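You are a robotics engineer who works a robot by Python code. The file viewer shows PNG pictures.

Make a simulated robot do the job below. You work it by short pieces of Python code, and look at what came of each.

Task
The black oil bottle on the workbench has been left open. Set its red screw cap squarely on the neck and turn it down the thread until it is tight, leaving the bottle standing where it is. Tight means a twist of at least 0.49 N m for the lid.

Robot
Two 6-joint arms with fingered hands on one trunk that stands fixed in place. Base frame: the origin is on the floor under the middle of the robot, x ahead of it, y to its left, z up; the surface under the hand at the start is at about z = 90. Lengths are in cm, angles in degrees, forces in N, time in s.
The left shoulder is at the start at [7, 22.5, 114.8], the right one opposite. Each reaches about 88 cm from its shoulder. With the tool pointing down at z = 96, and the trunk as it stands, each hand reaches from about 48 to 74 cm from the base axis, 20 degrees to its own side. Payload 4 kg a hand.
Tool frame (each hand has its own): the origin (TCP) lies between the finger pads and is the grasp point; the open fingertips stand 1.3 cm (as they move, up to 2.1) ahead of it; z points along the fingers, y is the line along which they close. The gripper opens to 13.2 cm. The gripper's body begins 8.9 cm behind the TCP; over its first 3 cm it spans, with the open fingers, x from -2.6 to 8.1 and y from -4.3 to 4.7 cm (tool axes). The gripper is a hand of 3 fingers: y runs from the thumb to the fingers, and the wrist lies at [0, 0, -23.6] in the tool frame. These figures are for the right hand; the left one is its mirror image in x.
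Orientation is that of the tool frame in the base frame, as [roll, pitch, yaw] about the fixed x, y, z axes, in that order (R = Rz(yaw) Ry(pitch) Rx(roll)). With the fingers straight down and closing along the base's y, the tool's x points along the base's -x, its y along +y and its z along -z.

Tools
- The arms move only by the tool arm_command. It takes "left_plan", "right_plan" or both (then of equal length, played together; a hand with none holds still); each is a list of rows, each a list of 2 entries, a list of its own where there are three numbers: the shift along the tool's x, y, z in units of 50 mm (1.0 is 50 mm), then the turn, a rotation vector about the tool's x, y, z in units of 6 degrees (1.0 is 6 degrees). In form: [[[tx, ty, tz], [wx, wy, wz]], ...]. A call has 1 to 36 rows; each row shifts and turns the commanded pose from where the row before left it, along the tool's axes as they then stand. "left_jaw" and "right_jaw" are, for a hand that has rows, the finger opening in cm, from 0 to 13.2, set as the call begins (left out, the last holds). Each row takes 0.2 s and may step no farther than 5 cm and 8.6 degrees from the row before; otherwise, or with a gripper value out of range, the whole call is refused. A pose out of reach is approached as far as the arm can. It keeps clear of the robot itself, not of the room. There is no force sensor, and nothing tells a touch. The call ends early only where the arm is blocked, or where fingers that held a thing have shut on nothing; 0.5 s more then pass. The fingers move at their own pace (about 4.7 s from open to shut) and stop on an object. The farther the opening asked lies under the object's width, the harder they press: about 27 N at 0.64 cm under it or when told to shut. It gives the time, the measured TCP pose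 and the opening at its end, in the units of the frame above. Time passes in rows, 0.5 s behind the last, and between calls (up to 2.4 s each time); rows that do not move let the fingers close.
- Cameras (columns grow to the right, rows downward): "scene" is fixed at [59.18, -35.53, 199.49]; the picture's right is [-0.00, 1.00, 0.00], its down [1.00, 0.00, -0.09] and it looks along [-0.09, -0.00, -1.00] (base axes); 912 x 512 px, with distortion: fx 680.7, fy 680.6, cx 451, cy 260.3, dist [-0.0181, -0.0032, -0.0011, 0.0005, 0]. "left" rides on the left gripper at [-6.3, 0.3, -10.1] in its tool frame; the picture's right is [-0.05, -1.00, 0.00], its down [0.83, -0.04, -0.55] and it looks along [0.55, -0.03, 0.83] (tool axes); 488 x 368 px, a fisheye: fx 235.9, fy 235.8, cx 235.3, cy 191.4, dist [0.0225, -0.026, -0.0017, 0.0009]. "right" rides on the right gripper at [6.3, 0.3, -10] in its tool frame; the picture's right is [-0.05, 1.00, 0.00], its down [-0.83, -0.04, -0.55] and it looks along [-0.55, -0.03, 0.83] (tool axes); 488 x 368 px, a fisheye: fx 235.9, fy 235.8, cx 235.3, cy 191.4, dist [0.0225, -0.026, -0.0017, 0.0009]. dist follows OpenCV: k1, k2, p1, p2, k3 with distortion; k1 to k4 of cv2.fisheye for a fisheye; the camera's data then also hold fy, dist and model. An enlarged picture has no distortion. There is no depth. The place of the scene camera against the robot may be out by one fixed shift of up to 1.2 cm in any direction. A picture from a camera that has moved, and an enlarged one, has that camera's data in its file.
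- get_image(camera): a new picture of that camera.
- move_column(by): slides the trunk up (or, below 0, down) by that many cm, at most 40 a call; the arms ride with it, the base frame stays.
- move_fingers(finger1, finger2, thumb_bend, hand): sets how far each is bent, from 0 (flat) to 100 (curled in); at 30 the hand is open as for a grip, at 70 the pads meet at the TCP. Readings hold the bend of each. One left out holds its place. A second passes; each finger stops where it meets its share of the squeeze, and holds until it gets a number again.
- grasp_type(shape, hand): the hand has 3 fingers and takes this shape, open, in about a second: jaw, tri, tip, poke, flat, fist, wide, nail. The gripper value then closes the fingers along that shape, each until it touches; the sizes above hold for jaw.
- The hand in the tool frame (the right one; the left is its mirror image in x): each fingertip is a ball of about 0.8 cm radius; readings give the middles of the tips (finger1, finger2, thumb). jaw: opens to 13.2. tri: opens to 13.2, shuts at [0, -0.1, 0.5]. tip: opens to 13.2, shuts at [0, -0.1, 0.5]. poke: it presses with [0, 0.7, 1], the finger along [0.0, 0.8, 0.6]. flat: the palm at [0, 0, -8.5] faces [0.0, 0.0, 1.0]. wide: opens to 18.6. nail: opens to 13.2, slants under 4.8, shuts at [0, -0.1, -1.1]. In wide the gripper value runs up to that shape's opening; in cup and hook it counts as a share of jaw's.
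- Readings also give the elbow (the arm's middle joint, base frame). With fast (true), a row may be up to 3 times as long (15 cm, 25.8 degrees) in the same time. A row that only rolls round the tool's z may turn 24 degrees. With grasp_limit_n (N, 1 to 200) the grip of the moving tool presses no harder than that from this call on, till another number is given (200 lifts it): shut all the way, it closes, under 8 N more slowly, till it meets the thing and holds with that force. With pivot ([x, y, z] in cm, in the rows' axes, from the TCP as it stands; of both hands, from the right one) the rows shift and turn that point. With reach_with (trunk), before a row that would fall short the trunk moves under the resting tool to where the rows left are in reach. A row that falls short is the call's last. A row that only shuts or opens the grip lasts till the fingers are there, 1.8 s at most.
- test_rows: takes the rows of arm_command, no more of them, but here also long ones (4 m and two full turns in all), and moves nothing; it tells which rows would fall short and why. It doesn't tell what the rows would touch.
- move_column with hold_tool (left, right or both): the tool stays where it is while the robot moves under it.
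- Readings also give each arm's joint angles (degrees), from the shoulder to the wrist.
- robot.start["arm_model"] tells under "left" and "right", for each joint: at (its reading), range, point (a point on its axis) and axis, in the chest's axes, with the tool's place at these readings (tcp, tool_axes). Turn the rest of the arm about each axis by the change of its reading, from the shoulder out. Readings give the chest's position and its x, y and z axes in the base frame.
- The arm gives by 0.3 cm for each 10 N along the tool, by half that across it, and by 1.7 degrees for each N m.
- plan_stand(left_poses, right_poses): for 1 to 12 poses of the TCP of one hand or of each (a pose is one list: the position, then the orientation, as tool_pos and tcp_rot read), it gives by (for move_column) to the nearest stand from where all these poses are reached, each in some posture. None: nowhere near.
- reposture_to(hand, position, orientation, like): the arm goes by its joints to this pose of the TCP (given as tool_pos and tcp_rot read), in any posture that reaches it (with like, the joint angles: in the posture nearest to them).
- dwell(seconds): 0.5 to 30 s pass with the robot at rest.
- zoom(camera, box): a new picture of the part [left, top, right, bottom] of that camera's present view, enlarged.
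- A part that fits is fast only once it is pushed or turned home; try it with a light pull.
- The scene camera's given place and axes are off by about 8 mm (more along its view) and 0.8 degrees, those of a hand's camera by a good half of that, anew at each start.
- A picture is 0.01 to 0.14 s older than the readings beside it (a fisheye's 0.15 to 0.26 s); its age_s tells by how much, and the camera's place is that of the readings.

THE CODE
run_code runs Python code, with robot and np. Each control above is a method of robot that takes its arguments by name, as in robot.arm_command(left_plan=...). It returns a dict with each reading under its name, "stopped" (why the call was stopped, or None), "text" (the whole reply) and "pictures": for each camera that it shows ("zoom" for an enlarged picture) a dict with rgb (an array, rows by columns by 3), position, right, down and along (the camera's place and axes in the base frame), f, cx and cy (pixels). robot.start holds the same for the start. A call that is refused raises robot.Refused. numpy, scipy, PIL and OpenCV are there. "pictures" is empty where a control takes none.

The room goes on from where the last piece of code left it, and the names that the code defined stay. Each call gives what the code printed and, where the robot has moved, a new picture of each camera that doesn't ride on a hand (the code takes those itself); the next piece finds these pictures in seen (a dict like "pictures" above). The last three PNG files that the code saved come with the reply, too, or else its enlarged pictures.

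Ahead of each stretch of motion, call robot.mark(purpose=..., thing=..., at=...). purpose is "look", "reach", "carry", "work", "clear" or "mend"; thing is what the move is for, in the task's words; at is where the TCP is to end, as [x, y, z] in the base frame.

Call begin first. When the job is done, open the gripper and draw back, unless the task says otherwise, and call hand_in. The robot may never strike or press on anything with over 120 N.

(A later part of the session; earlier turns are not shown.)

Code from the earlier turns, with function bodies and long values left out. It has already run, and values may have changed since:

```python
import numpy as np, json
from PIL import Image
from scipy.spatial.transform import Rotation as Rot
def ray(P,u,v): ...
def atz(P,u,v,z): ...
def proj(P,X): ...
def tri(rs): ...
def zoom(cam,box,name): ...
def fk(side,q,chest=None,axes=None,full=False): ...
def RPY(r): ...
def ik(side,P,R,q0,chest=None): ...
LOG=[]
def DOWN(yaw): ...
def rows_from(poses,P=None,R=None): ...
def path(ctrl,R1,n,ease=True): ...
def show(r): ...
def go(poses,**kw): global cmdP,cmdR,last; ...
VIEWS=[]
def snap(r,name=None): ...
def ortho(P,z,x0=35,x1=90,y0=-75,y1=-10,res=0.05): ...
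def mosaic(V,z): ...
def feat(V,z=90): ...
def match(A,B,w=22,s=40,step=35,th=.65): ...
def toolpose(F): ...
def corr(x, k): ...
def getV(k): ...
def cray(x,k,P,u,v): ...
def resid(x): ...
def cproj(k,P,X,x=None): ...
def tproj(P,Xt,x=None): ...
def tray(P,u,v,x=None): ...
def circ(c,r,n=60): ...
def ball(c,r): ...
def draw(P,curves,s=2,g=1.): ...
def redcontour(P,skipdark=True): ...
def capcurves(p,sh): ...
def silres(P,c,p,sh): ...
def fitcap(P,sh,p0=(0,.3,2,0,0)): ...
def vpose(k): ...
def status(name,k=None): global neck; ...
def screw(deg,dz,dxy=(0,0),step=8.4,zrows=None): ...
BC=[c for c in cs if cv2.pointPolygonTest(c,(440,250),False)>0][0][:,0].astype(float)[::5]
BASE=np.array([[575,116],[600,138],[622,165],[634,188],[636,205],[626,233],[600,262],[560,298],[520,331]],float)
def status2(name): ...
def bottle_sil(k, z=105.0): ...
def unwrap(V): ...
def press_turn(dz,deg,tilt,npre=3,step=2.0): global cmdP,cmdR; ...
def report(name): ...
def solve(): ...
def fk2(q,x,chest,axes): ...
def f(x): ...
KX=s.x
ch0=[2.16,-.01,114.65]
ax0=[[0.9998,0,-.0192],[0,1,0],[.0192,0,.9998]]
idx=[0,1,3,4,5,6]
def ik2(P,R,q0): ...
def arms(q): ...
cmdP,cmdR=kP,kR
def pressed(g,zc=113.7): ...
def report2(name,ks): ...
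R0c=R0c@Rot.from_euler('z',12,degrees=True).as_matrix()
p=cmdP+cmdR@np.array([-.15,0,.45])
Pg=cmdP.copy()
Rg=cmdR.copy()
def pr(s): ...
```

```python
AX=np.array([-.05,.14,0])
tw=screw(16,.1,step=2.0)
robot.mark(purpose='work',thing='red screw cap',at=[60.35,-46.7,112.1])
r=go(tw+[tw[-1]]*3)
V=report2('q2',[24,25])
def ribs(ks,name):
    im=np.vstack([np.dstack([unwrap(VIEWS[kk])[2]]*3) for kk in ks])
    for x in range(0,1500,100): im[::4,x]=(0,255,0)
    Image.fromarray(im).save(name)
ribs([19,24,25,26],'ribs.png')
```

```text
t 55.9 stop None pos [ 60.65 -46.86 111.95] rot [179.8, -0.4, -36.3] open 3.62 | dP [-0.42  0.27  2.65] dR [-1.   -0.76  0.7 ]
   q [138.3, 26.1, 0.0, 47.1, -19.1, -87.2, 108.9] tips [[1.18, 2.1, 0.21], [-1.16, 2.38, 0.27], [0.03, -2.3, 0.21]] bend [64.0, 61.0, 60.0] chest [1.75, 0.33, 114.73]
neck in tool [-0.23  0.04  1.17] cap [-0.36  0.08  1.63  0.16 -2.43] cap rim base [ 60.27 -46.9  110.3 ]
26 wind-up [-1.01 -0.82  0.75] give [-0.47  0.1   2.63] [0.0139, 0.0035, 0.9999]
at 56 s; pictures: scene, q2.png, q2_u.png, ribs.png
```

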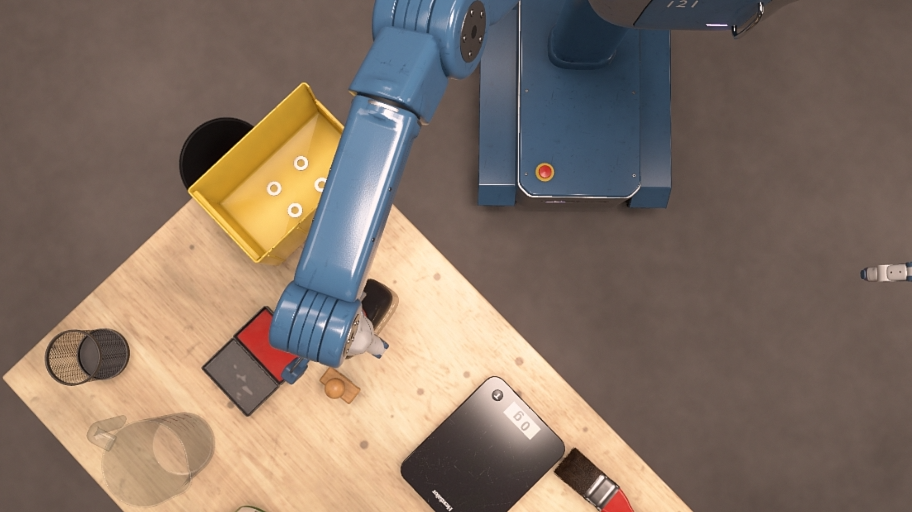

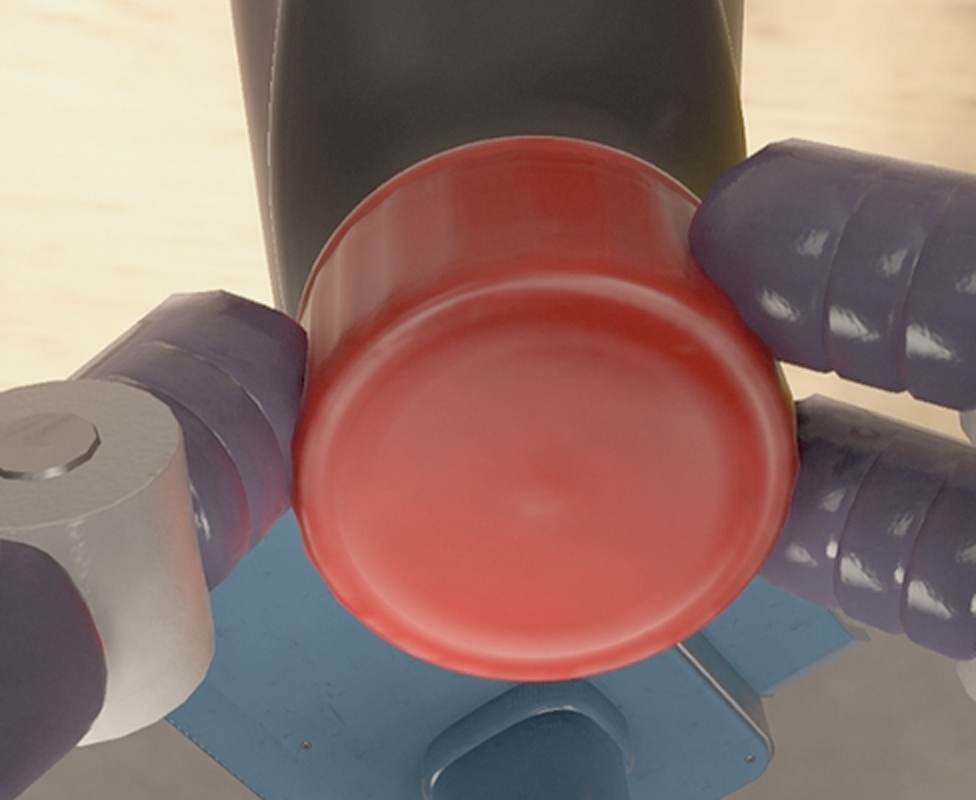

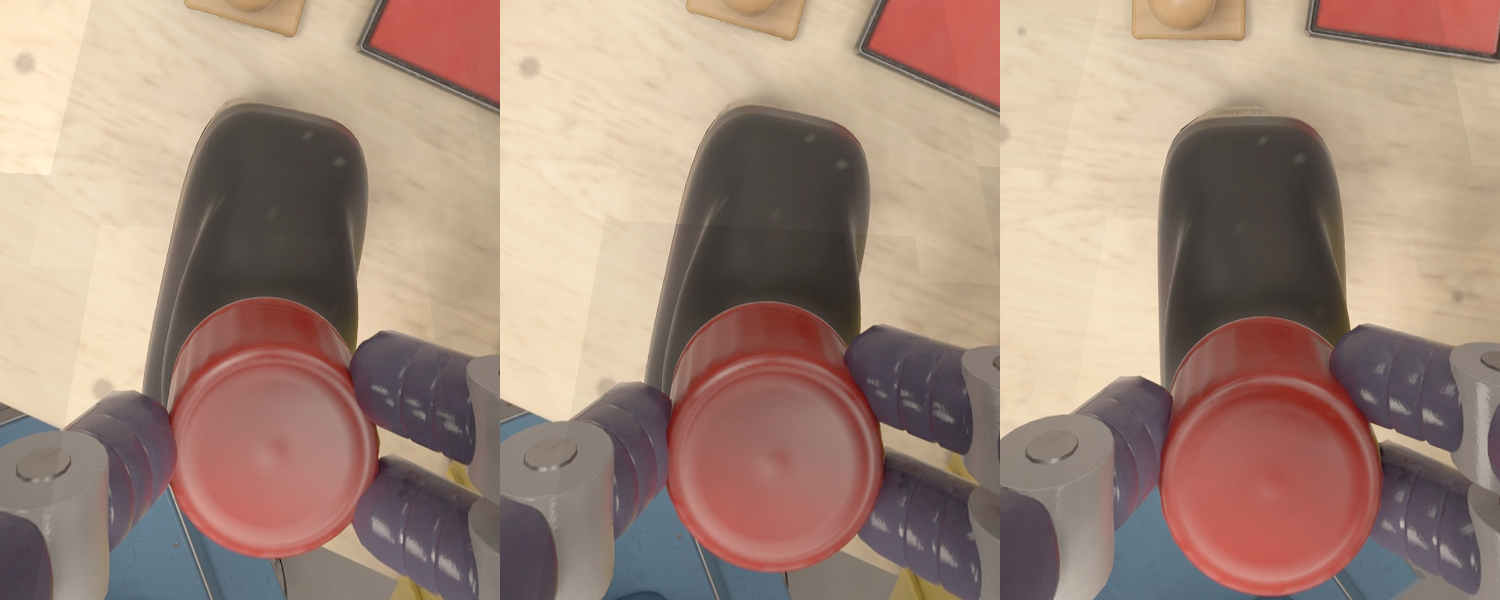

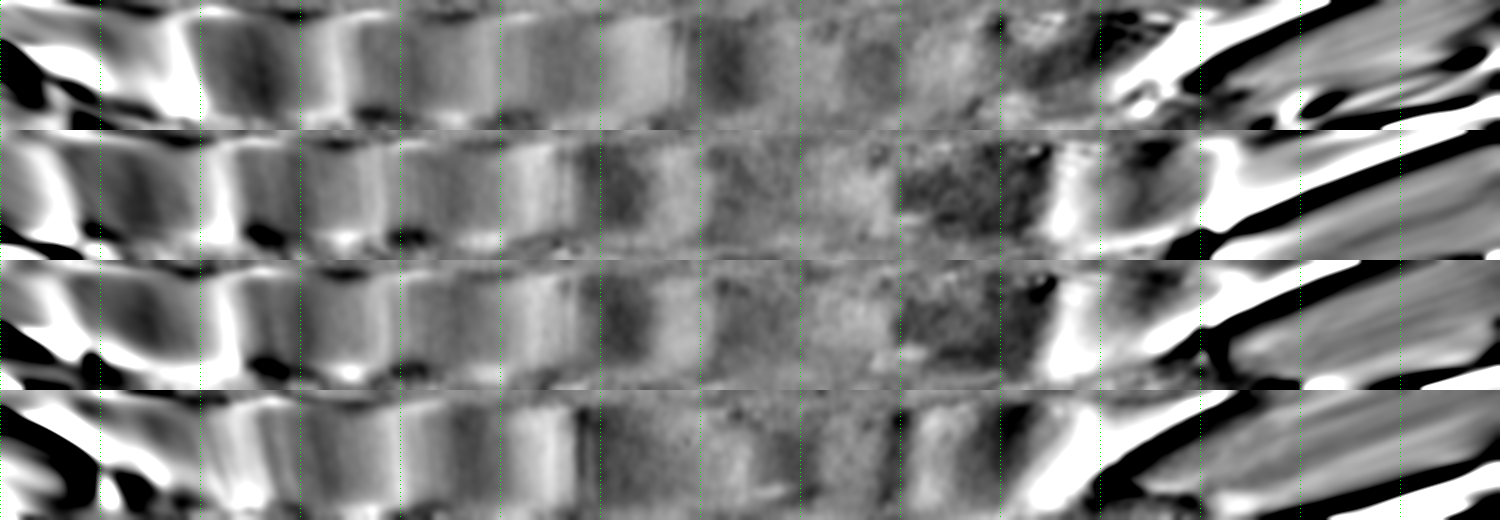

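```python
def decomp(i):
    c,R,rr=LOG[i];q=np.array(rr['right_joint angles']);qc=ik2(c,R,q)
    pat=(ik2(c+[0,0,1],R,q)-qc)[idx];d=(q-qc)[idx]
    P,RR,J=fk2(q,KX,ch0,ax0)
    print(i,'give %.2f'%(rr['right_tool_pos'][2]-c[2]),'dq',d,'| arm-only dP',P-c,'dR',np.degrees(Rot.from_matrix(RR@R.T).as_rotvec()),'chest',np.array([.0192-rr['chest axes'][2][0],rr['chest axes'][2][1]])*1e3)
    return pat,J,P
for i in range(4,len(LOG)): pat,J,P=decomp(i)
print('per cm up',pat)
c,R,rr=LOG[-1];q=np.array(rr['right_joint angles']);qc=ik2(c,R,q)
for e in np.eye(3): print('per cm',e,(ik2(c+e,R,q)-qc)[idx],' per deg',(ik2(c,Rot.from_rotvec(np.radians(e)).as_matrix()@R,q)-qc)[idx])
print('axes',np.array([a for a,p in J]));print('levers',np.array([np.cross(a,P-KX[10:13]-p) for a,p in J]))
for y in (-20,-24,-27,-30,-40):
    Rl=np.stack([[0,0,1],np.cross([0,-1,0],[0,0,1]),[0,-1,0]],1).astype(float)
    Rl=Rl@Rot.from_euler('z',5,degrees=True).as_matrix()
    print(y,[robot.plan_stand(left_poses=[[x,y,102]+list(map(float,Rot.from_matrix(Rl).as_euler('xyz',degrees=True)))])['text'] for x in (58,62,66)])
```

```text
4 give -0.08 dq [-0.01  0.06  0.26 -0.02 -0.37  0.07] | arm-only dP [-0.23  0.05 -0.16] dR [ 0.2   0.62 -0.04] chest [-0.1  0. ]
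5 give 0.68 dq [-0.19 -0.13 -1.11  0.17 -1.21 -0.21] | arm-only dP [-0.12 -0.02  0.46] dR [ 0.1   0.29 -0.07] chest [1.5 1.4]
6 give -0.01 dq [-0.33  0.06 -0.45  0.15 -0.64 -0.14] | arm-only dP [-0.13 -0.01 -0.08] dR [ 0.26  0.48 -0.04] chest [0.2 0.2]
7 give -0.01 dq [ 0.03  0.18  0.01  0.05 -0.59 -0.11] | arm-only dP [-0.28 -0.01 -0.04] dR [ 0.36  0.53 -0.01] chest [0.1 0. ]
8 give 0.07 dq [ 0.06  0.03  0.    0.05 -0.62 -0.08] | arm-only dP [-0.24  0.07  0.05] dR [0.25 0.51 0.06] chest [ 0.  -0.2]
9 give 0.18 dq [-0.46  0.05 -0.88  0.3  -1.09 -0.36] | arm-only dP [-0.17 -0.03  0.04] dR [0.39 0.61 0.03] chest [0.5 0.4]
10 give 0.31 dq [ 0.21 -0.03  0.03 -0.04 -0.45  0.06] | arm-only dP [-0.17  0.06  0.18] dR [ 0.08  0.27 -0.03] chest [1.1 0.9]
11 give 0.46 dq [ 0.01 -0.16 -0.57  0.07 -0.57 -0.01] | arm-only dP [-0.    0.01  0.36] dR [-0.06  0.01 -0.09] chest [0.9 0.8]
12 give 0.61 dq [ 0.43 -0.09 -0.25 -0.04 -0.55 -0.2 ] | arm-only dP [-0.1   0.02  0.54] dR [-0.03 -0.11  0.18] chest [1.3 1. ]
13 give 1.48 dq [ 0.36 -0.33 -1.25 -0.03 -1.45 -0.61] | arm-only dP [-0.09 -0.04  1.08] dR [-0.23 -0.07  0.4 ] chest [3.3 2. ]
14 give 1.94 dq [ 0.53 -0.39 -1.83  0.01 -2.06 -1.02] | arm-only dP [-0.11 -0.06  1.57] dR [-0.22 -0.21  0.69] chest [4.4 3. ]
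15 give 2.41 dq [ 0.72 -0.45 -1.99  0.08 -2.43 -0.92] | arm-only dP [-0.15 -0.02  1.84] dR [-0.14 -0.2   0.58] chest [5.7 3.4]
16 give 0.19 dq [ 0.38 -0.13  0.55 -0.28 -0.1   0.17] | arm-only dP [-0.18  0.14  0.09] dR [-0.19  0.29  0.13] chest [0.6 0.1]
17 give -0.03 dq [ 0.38  0.07  0.75 -0.18  0.1   0.07] | arm-only dP [-0.21  0.11 -0.08] dR [0.07 0.25 0.16] chest [-0.1 -0.1]
18 give 0.08 dq [ 0.47 -0.16  0.81 -0.06  0.    0.25] | arm-only dP [-0.18  0.29  0.05] dR [0.04 0.27 0.12] chest [-0.1  0. ]
19 give 0.10 dq [ 0.47 -0.06  0.71 -0.16 -0.1   0.15] | arm-only dP [-0.23  0.18  0.07] dR [0.03 0.31 0.12] chest [0. 0.]
20 give 2.89 dq [ 1.18 -0.99 -1.78 -1.25 -2.04  0.07] | arm-only dP [-0.12 -0.17  2.32] dR [-1.85 -0.47  0.05] chest [6.2 4. ]
21 give 2.99 dq [ 0.47 -1.38 -3.1  -0.95 -2.75 -0.44] | arm-only dP [ 0.1  -0.09  2.5 ] dR [-2.01 -0.36  0.38] chest [5.1 4.5]
22 give 0.00 dq [-0.05  0.    0.01  0.12 -0.35 -0.23] | arm-only dP [-0.12  0.09 -0.05] dR [0.22 0.35 0.23] chest [0.1 0. ]
23 give 0.10 dq [-0.3  -0.04 -0.51  0.29 -0.64 -0.41] | arm-only dP [-0.07  0.07  0.01] dR [0.28 0.37 0.26] chest [0. 0.]
24 give 0.13 dq [-0.25  0.   -0.44  0.25 -0.61 -0.4 ] | arm-only dP [-0.09  0.04  0.01] dR [0.29 0.36 0.24] chest [ 0.2 -0.1]
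25 give 0.08 dq [-0.15  0.   -0.34  0.15 -0.51 -0.4 ] | arm-only dP [-0.09  0.02  0.05] dR [0.19 0.28 0.28] chest [-0.1  0. ]
26 give 2.89 dq [ 0.22 -0.72 -3.37  0.24 -3.01 -0.66] | arm-only dP [ 0.09 -0.11  2.2 ] dR [-0.42 -0.44  0.05] chest [7.3 4.7]
27 give 2.65 dq [ 0.53 -0.74 -2.65 -0.27 -2.5  -1.03] | arm-only dP [ 0.04 -0.16  2.11] dR [-0.86 -0.44  0.7 ] chest [5.3 3.5]
per cm up [ 0.   -0.34 -1.69  0.28 -1.68 -0.34]
per cm [1. 0. 0.] [-3.11 -0.92 -4.87  1.69 -1.86 -1.02]  per deg [-0.42  0.29 -0.89  0.9  -0.68 -0.58]
per cm [0. 1. 0.] [ 0.95 -0.74  2.09  0.19  0.91  1.16]  per deg [-1.24 -0.38 -1.9   0.39 -1.66 -0.38]
per cm [0. 0. 1.] [ 0.   -0.34 -1.69  0.28 -1.68 -0.34]  per deg [-0.01 -0.01 -0.01 -0.   -0.01 -1.  ]
axes [[ 0.   -1.    0.  ]
 [ 0.74  0.   -0.68]
 [ 0.3   0.9   0.32]
 [ 0.95 -0.3  -0.05]
 [-0.3  -0.95  0.  ]
 [-0.   -0.   -1.  ]]
levers [[  2.89   0.    51.93]
 [-16.74 -33.06 -18.18]
 [-16.51  16.32 -30.17]
 [  6.97  22.33  -0.12]
 [ 22.36  -6.98   0.03]
 [ -0.01  -0.02   0.  ]]
-20 ['by: 10.0', 'by: None', 'by: None']
-24 ['by: None', 'by: None', 'by: None']
-27 ['by: None', 'by: None', 'by: None']
-30 ['by: None', 'by: None', 'by: None']
-40 ['by: None', 'by: None', 'by: None']
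at 56 s; pictures: scene
```

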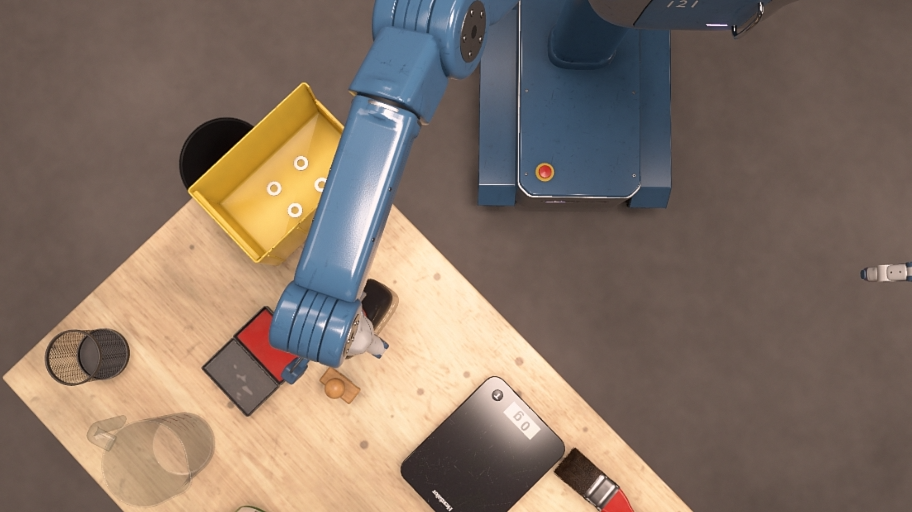

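```python
Rg=Rg@Rot.from_euler('z',13,degrees=True).as_matrix()
robot.mark(purpose='mend',thing='red screw cap',at=[60.34,-46.8,113.3])
r=go(path([[60.6,-46.92,112.25]],Rg,4,ease=False))
p=np.array([60.44,-46.95,113.28])
r=go([(cmdP.copy(),Rg)]+path([p],Rg,2)+[(p,Rg)]*3,right_jaw=4.2)
V=report2('g4',[24,26])
```

```text
t 57.2 stop None pos [ 60.45 -46.88 112.4 ] rot [179.5, 0.1, -34.2] open 3.24 | dP [-0.15  0.04  0.15] dR [-0.16  0.71 -0.2 ]
   q [140.4, 26.0, 0.0, 49.0, -19.8, -87.6, 107.4] tips [[1.18, 2.1, 0.41], [-1.22, 2.35, 0.39], [0.03, -2.4, 0.36]] bend [63.0, 61.0, 60.0] chest [2.18, 0.04, 114.72]
t 59.1 stop None pos [ 60.37 -46.82 113.35] rot [179.9, -0.2, -33.8] open 4.18 | dP [-0.07  0.13  0.07] dR [0.   0.24 0.2 ]
   q [141.1, 25.9, 0.0, 48.3, -19.7, -88.5, 107.0] tips [[1.16, 2.83, 0.46], [-1.21, 2.79, 0.47], [0.04, -3.01, 0.35]] bend [58.0, 58.0, 57.0] chest [2.16, 0.05, 114.75]
neck in tool [ 0.   -0.11  2.61] cap [-0.13 -0.03  3.09 -0.01 -0.26] cap rim base [ 60.25 -46.94 110.29]
27 wind-up [-0.03  0.09  0.12] give [-0.12 -0.07  0.1 ] [0.0192, -0.0001, 0.9998]
at 59 s; pictures: scene, g4_s.png, g4.png, g4_u.png
```

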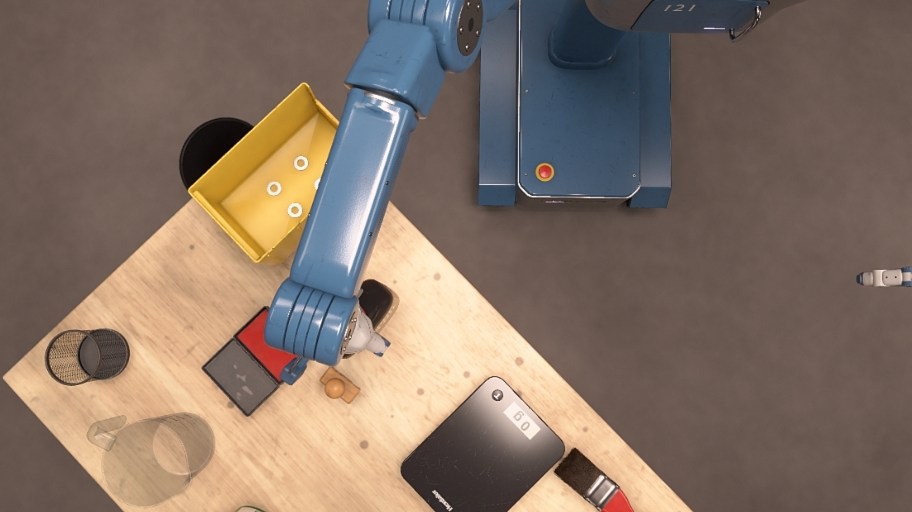

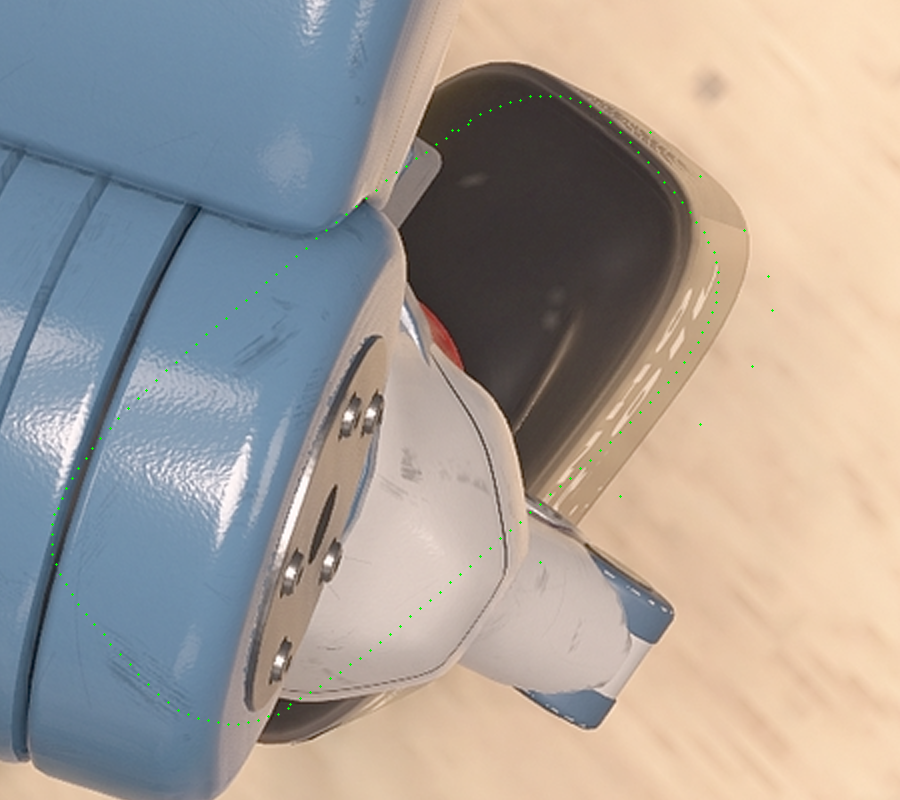

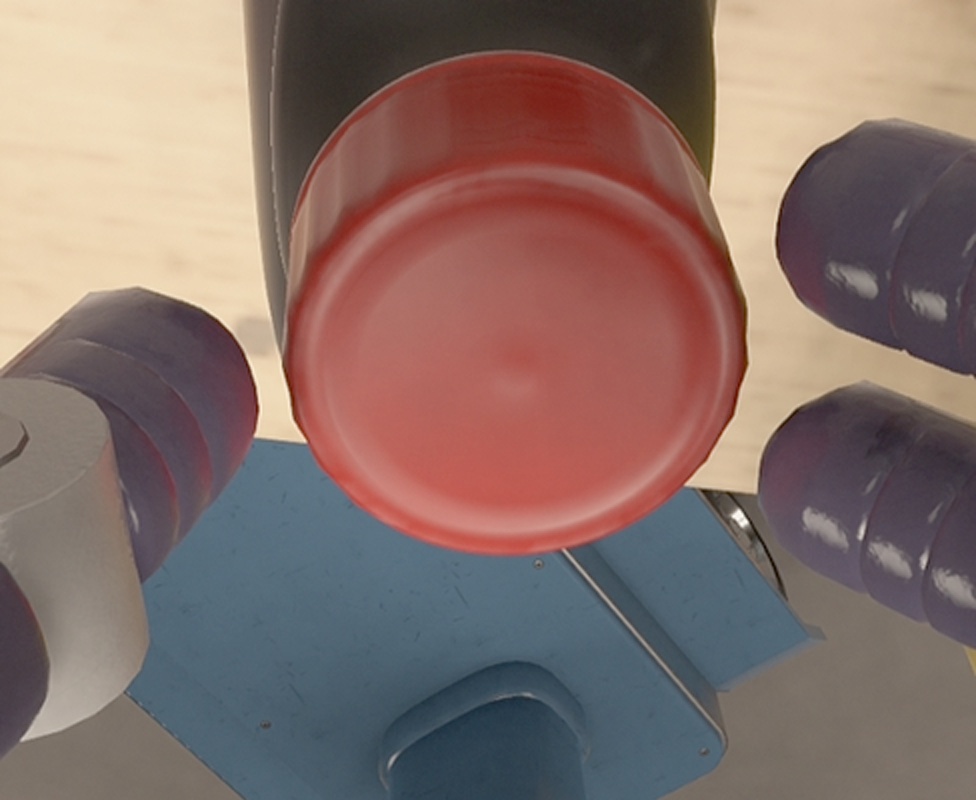

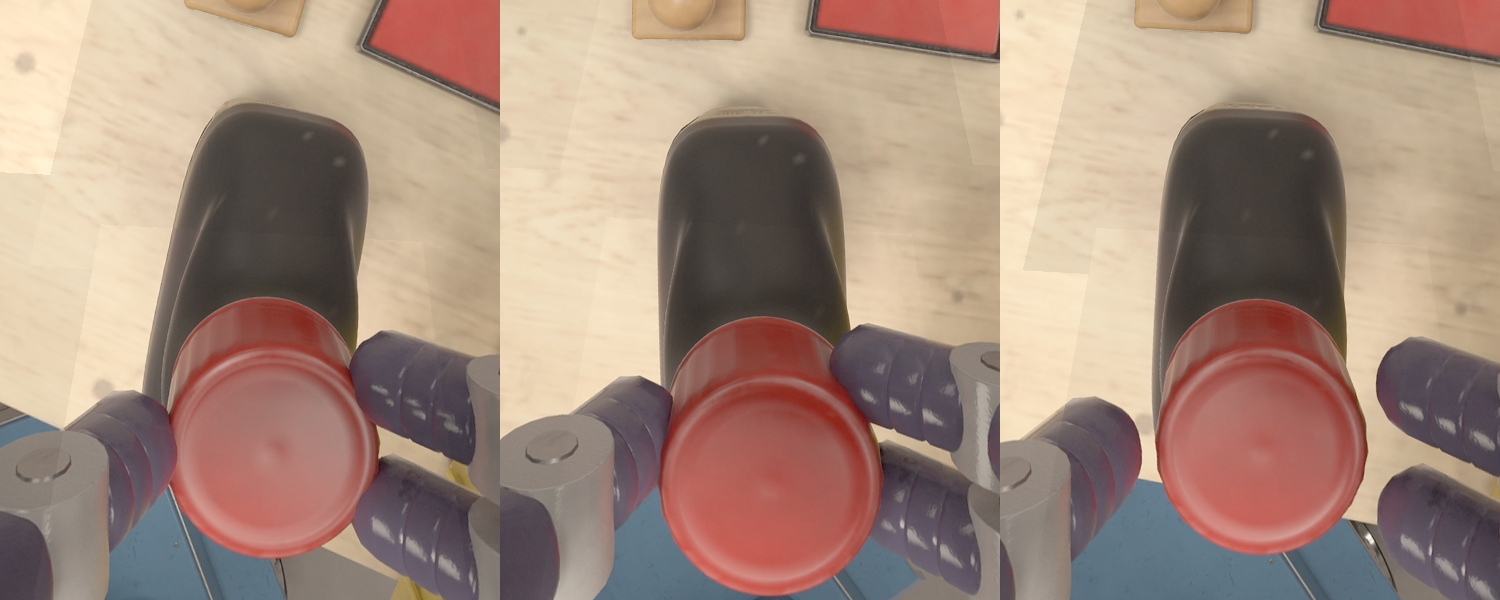

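```python
p=cmdP+cmdR@np.array([-.15,-.15,.03])
robot.mark(purpose='reach',thing='red screw cap',at=[60.33,-46.7,113.3])
r=go([(p,cmdR)]*4,right_jaw=0)
V=report2('g5',[27])
```

```text
t 60.4 stop None pos [ 60.2  -46.77 113.6 ] rot [179.8, -0.5, -33.9] open 2.76 | dP [-0.2  -0.03  0.35] dR [-0.25  0.05  0.1 ]
   q [141.5, 25.7, 0.0, 48.8, -19.9, -88.5, 107.3] tips [[1.19, 1.91, 0.43], [-1.15, 1.86, 0.44], [0.0, -1.73, 0.12]] bend [64.0, 64.0, 63.0] chest [2.2, 0.03, 114.78]
neck in tool [ 0.17 -0.01  2.82] cap [ 0.02 -0.13  3.27 -1.07  1.31] cap rim base [ 60.35 -46.76 110.31]
28 wind-up [-0.18  0.04  0.11] give [-0.16 -0.09  0.33] [0.0184, -0.0002, 0.9998]
at 60 s; pictures: scene, g5_s.png, g5.png, g5_u.png
```

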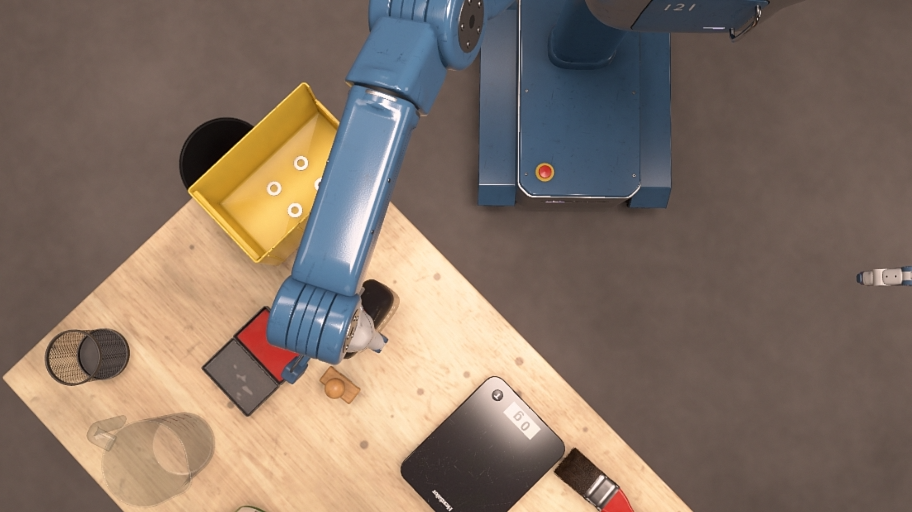

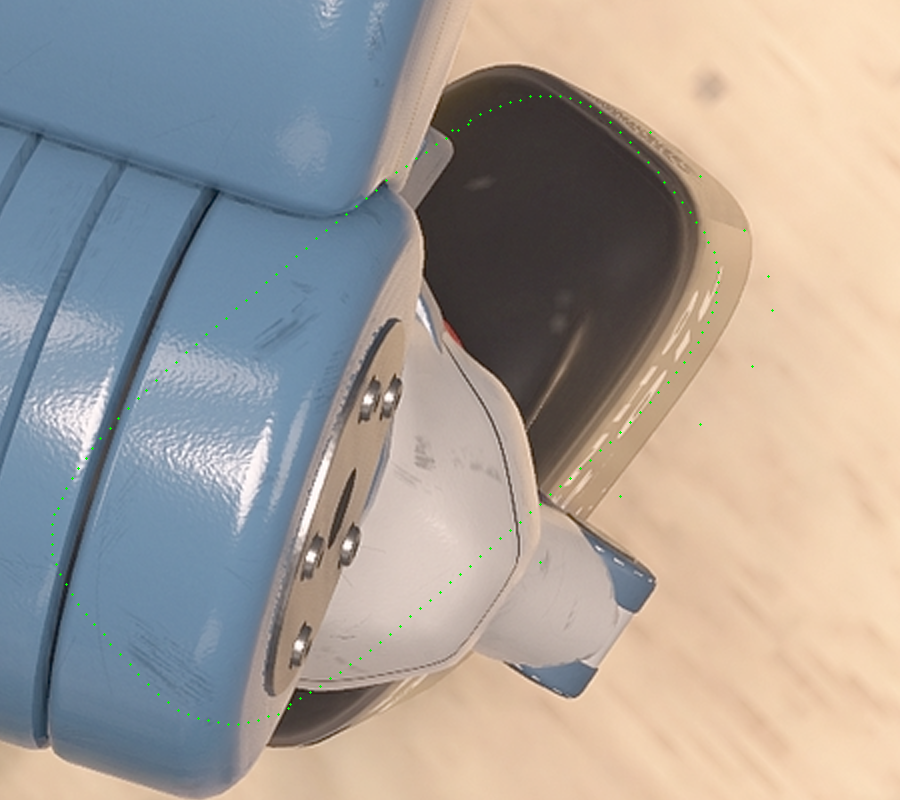

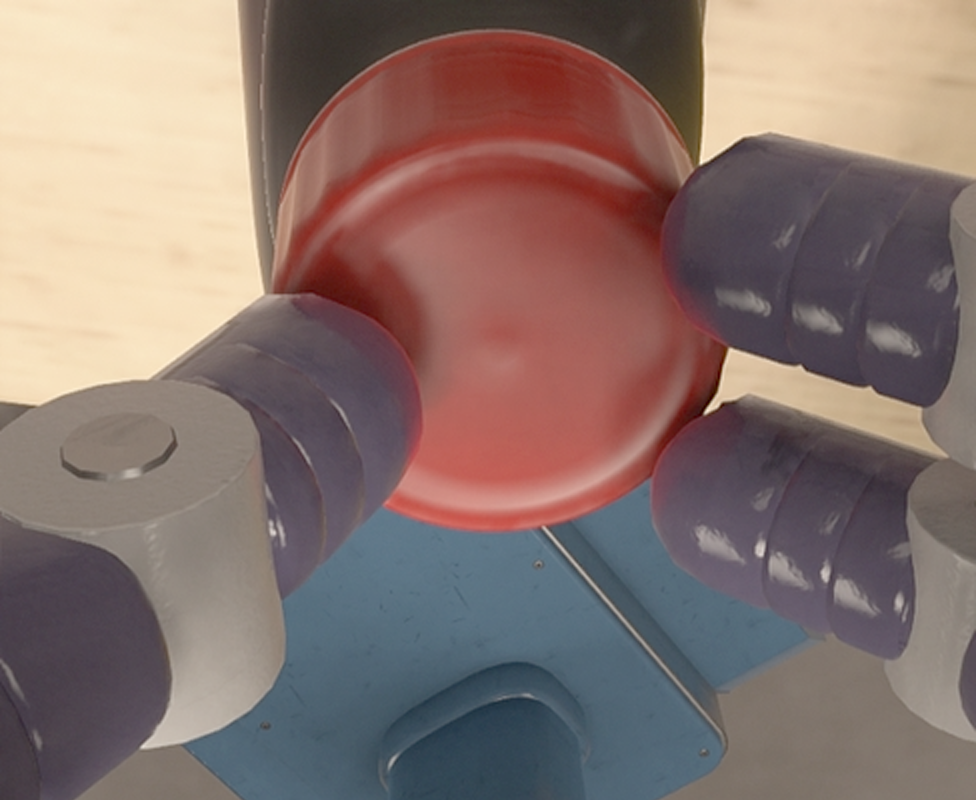

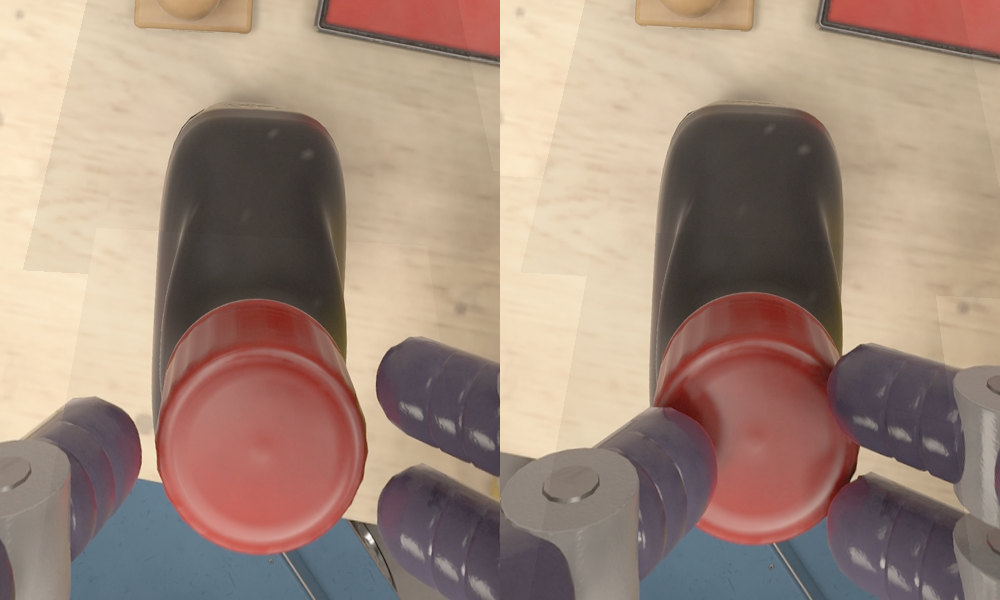

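```python
Pg=cmdP+np.array([-.05,-.12,0]);Rg=cmdR.copy()
def pr(d): return (Pg+d*np.array([.2,-.09,-1.]),Rot.from_rotvec(np.radians([.23*d,.26*d,0])).as_matrix()@Rg)
robot.mark(purpose='work',thing='red screw cap',at=[60.25,-46.85,113.2])
r=go([pr(d) for d in (.3,.8,1.3,1.75,2.0,2.0,2.0,2.0)])
V=report2('r1',[27,28])
```

```text
t 62.1 stop None pos [ 60.21 -46.86 113.43] rot [179.8, -0.9, -34.0] open 2.95 | dP [-0.54  0.18  2.18] dR [-0.93 -0.8  -0.  ]
   q [140.0, 26.0, 0.0, 47.1, -19.4, -88.4, 106.6] tips [[1.24, 1.9, 0.26], [-1.23, 1.92, 0.2], [-0.05, -1.57, 0.11]] bend [64.0, 64.0, 62.0] chest [1.65, 0.32, 114.79]
neck in tool [ 0.11 -0.15  2.71] cap [ 0.01 -0.15  3.2  -0.62  1.53] cap rim base [ 60.32 -46.88 110.29]
29 wind-up [-0.69 -0.85  0.05] give [-0.56  0.06  2.23] [0.014, 0.0033, 0.9999]
at 62 s; pictures: scene, r1_s.png, r1.png, r1_u.png
```

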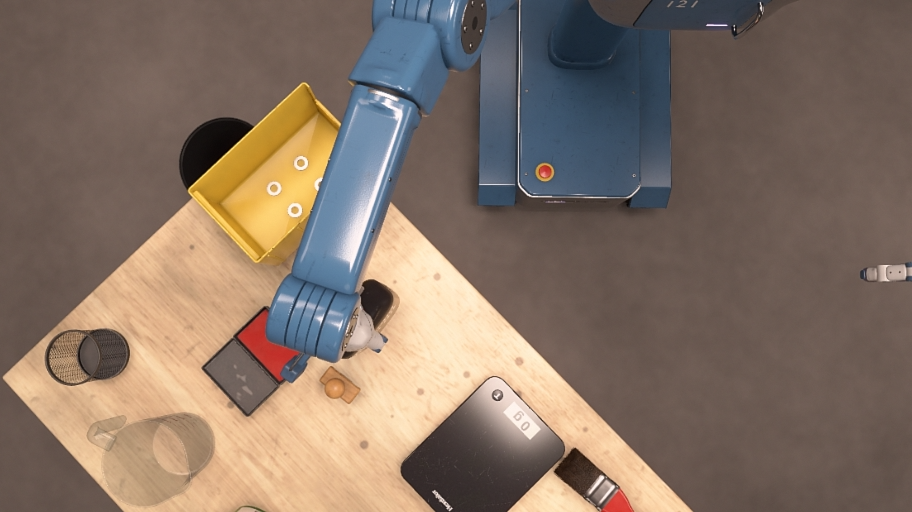

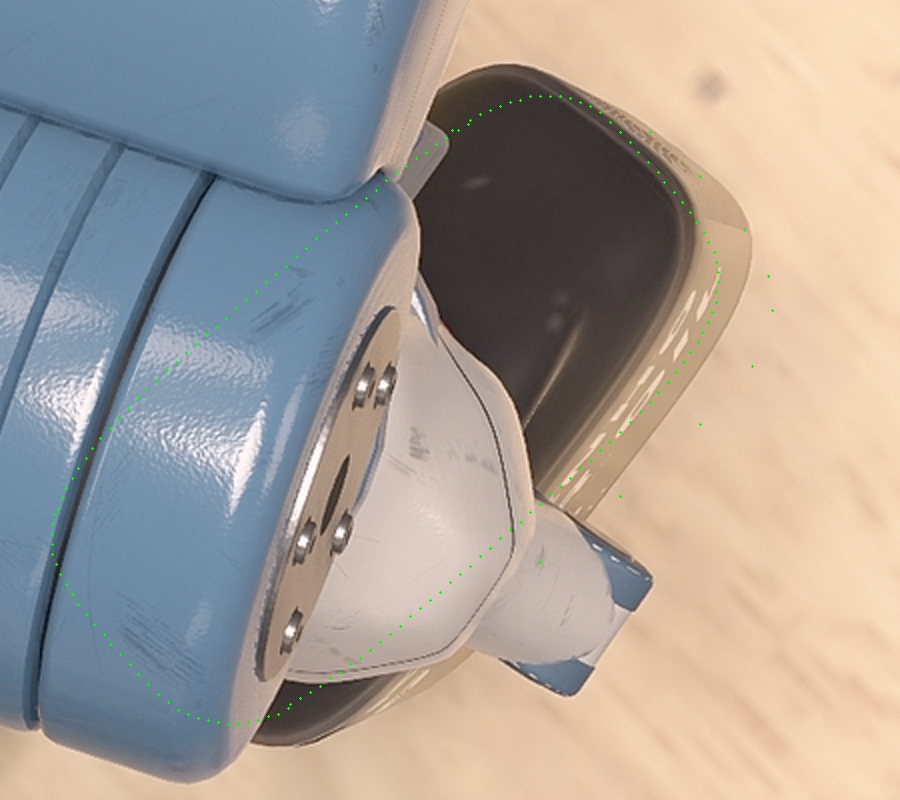

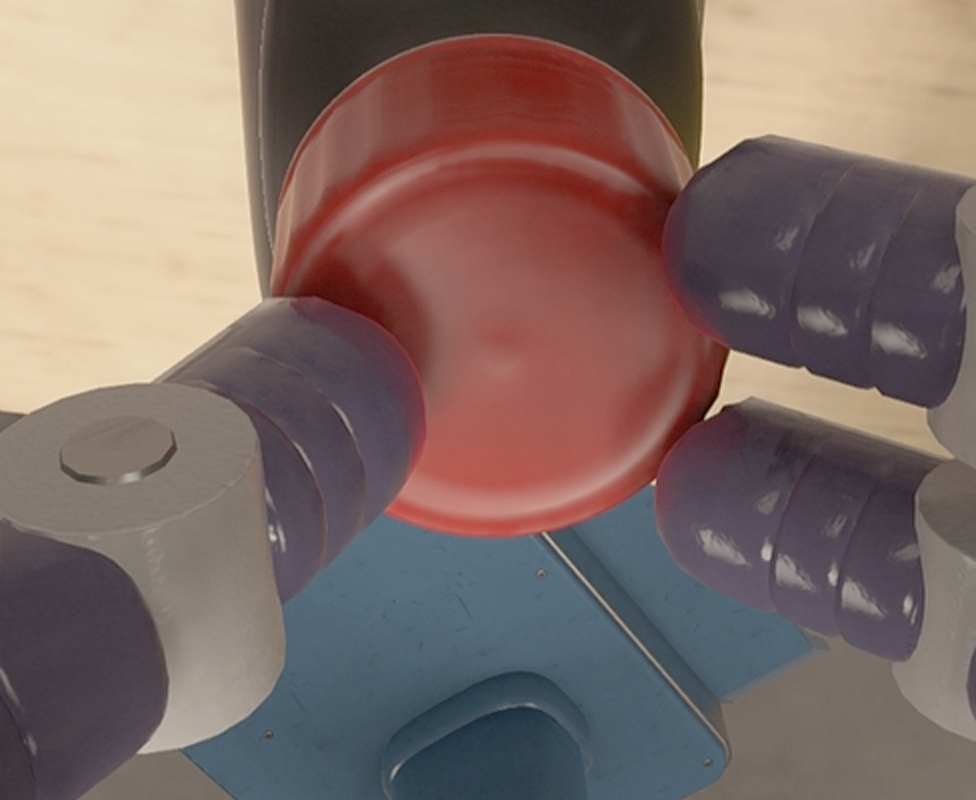

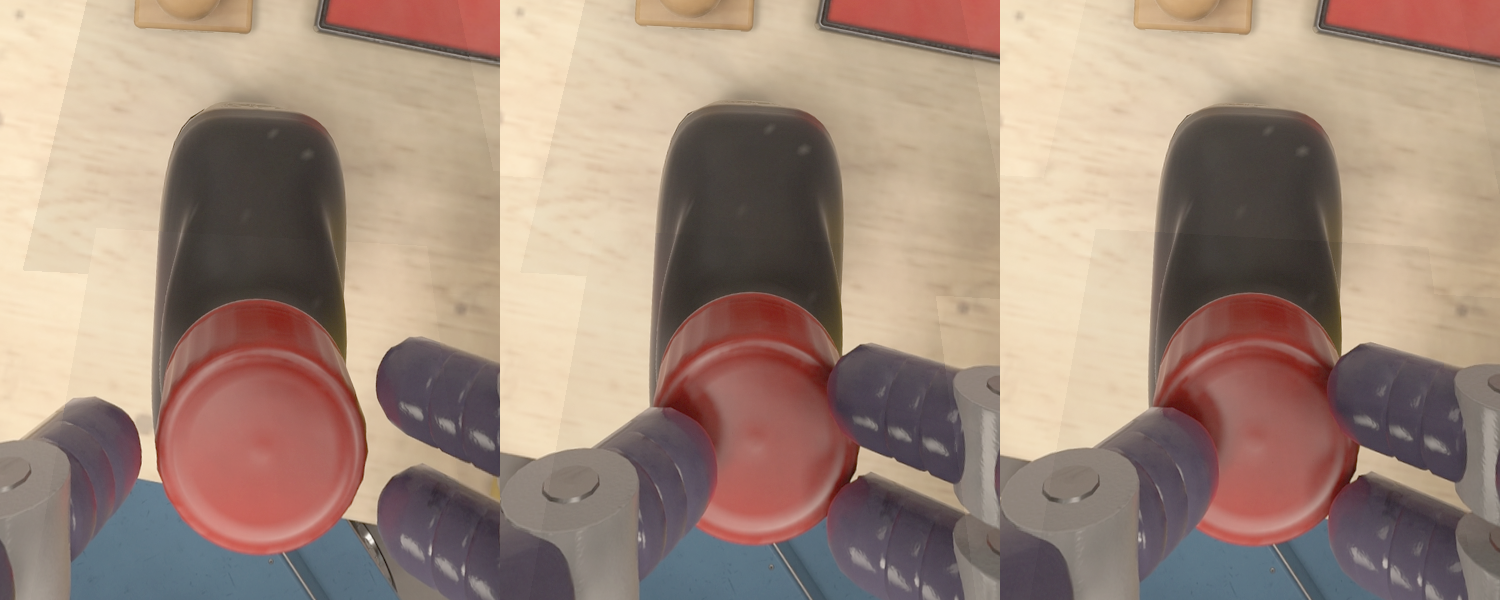

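```python
AX=np.array([0,-.15,0])
pre=[pr(d) for d in (2.4,2.8,3.1,3.3)]
kP,kR=cmdP.copy(),cmdR.copy();cmdP,cmdR=pre[-1][0].copy(),pre[-1][1];tw=screw(14,0,step=2.0);cmdP,cmdR=kP,kR
robot.mark(purpose='work',thing='red screw cap',at=[60.2,-46.85,113.3])
r=go(pre+tw+[tw[-1]]*3)
V=report2('r2',[27,29]);decomp(len(LOG)-1)
ribs([24,27,29,30],'ribs.png')
a=draw(V['S'],[BC,BASE],g=.7)[100:900,500:1400];b=draw(VIEWS[29]['S'],[BC,BASE],g=.7)[100:900,500:1400]
Image.fromarray(np.hstack([b,a])).save('r2_s.png')
```

```text
t 65.5 stop stopped in row 13 (right hand): the held thing left the tool; the commanded pose is now the measured one pos [ 60.92 -47.09 112.56] rot [-178.1, -0.2, -48.3] open 0.0 | dP [-0.06  0.04  2.61] dR [ 0.56 -2.06 -0.31]
   q [140.1, 26.7, 0.0, 47.7, -18.3, -87.2, 120.6] tips [[1.15, 0.47, 0.56], [-1.2, 0.46, 0.52], [0.01, 0.96, -0.65]] bend [71.0, 71.0, 87.0] chest [2.23, -0.06, 114.74]
neck in tool [-0.19  0.24  1.56] cap [  1.6   -0.46  -5.5  -26.06  -9.34] cap rim base [ 61.95 -47.93 117.85]
30 wind-up [ 0.46 -1.88 -0.23] give [-0.31  0.19  2.39] [0.0185, 0.0003, 0.9998]
32 give 2.61 dq [ 2.   -0.01 -1.48  0.56 -1.66 -0.25] | arm-only dP [-0.04 -0.01  2.58] dR [ 0.58 -1.9  -0.25] chest [0.7 0.3]
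at 67 s; pictures: scene, r2_u.png, ribs.png, r2_s.png
```

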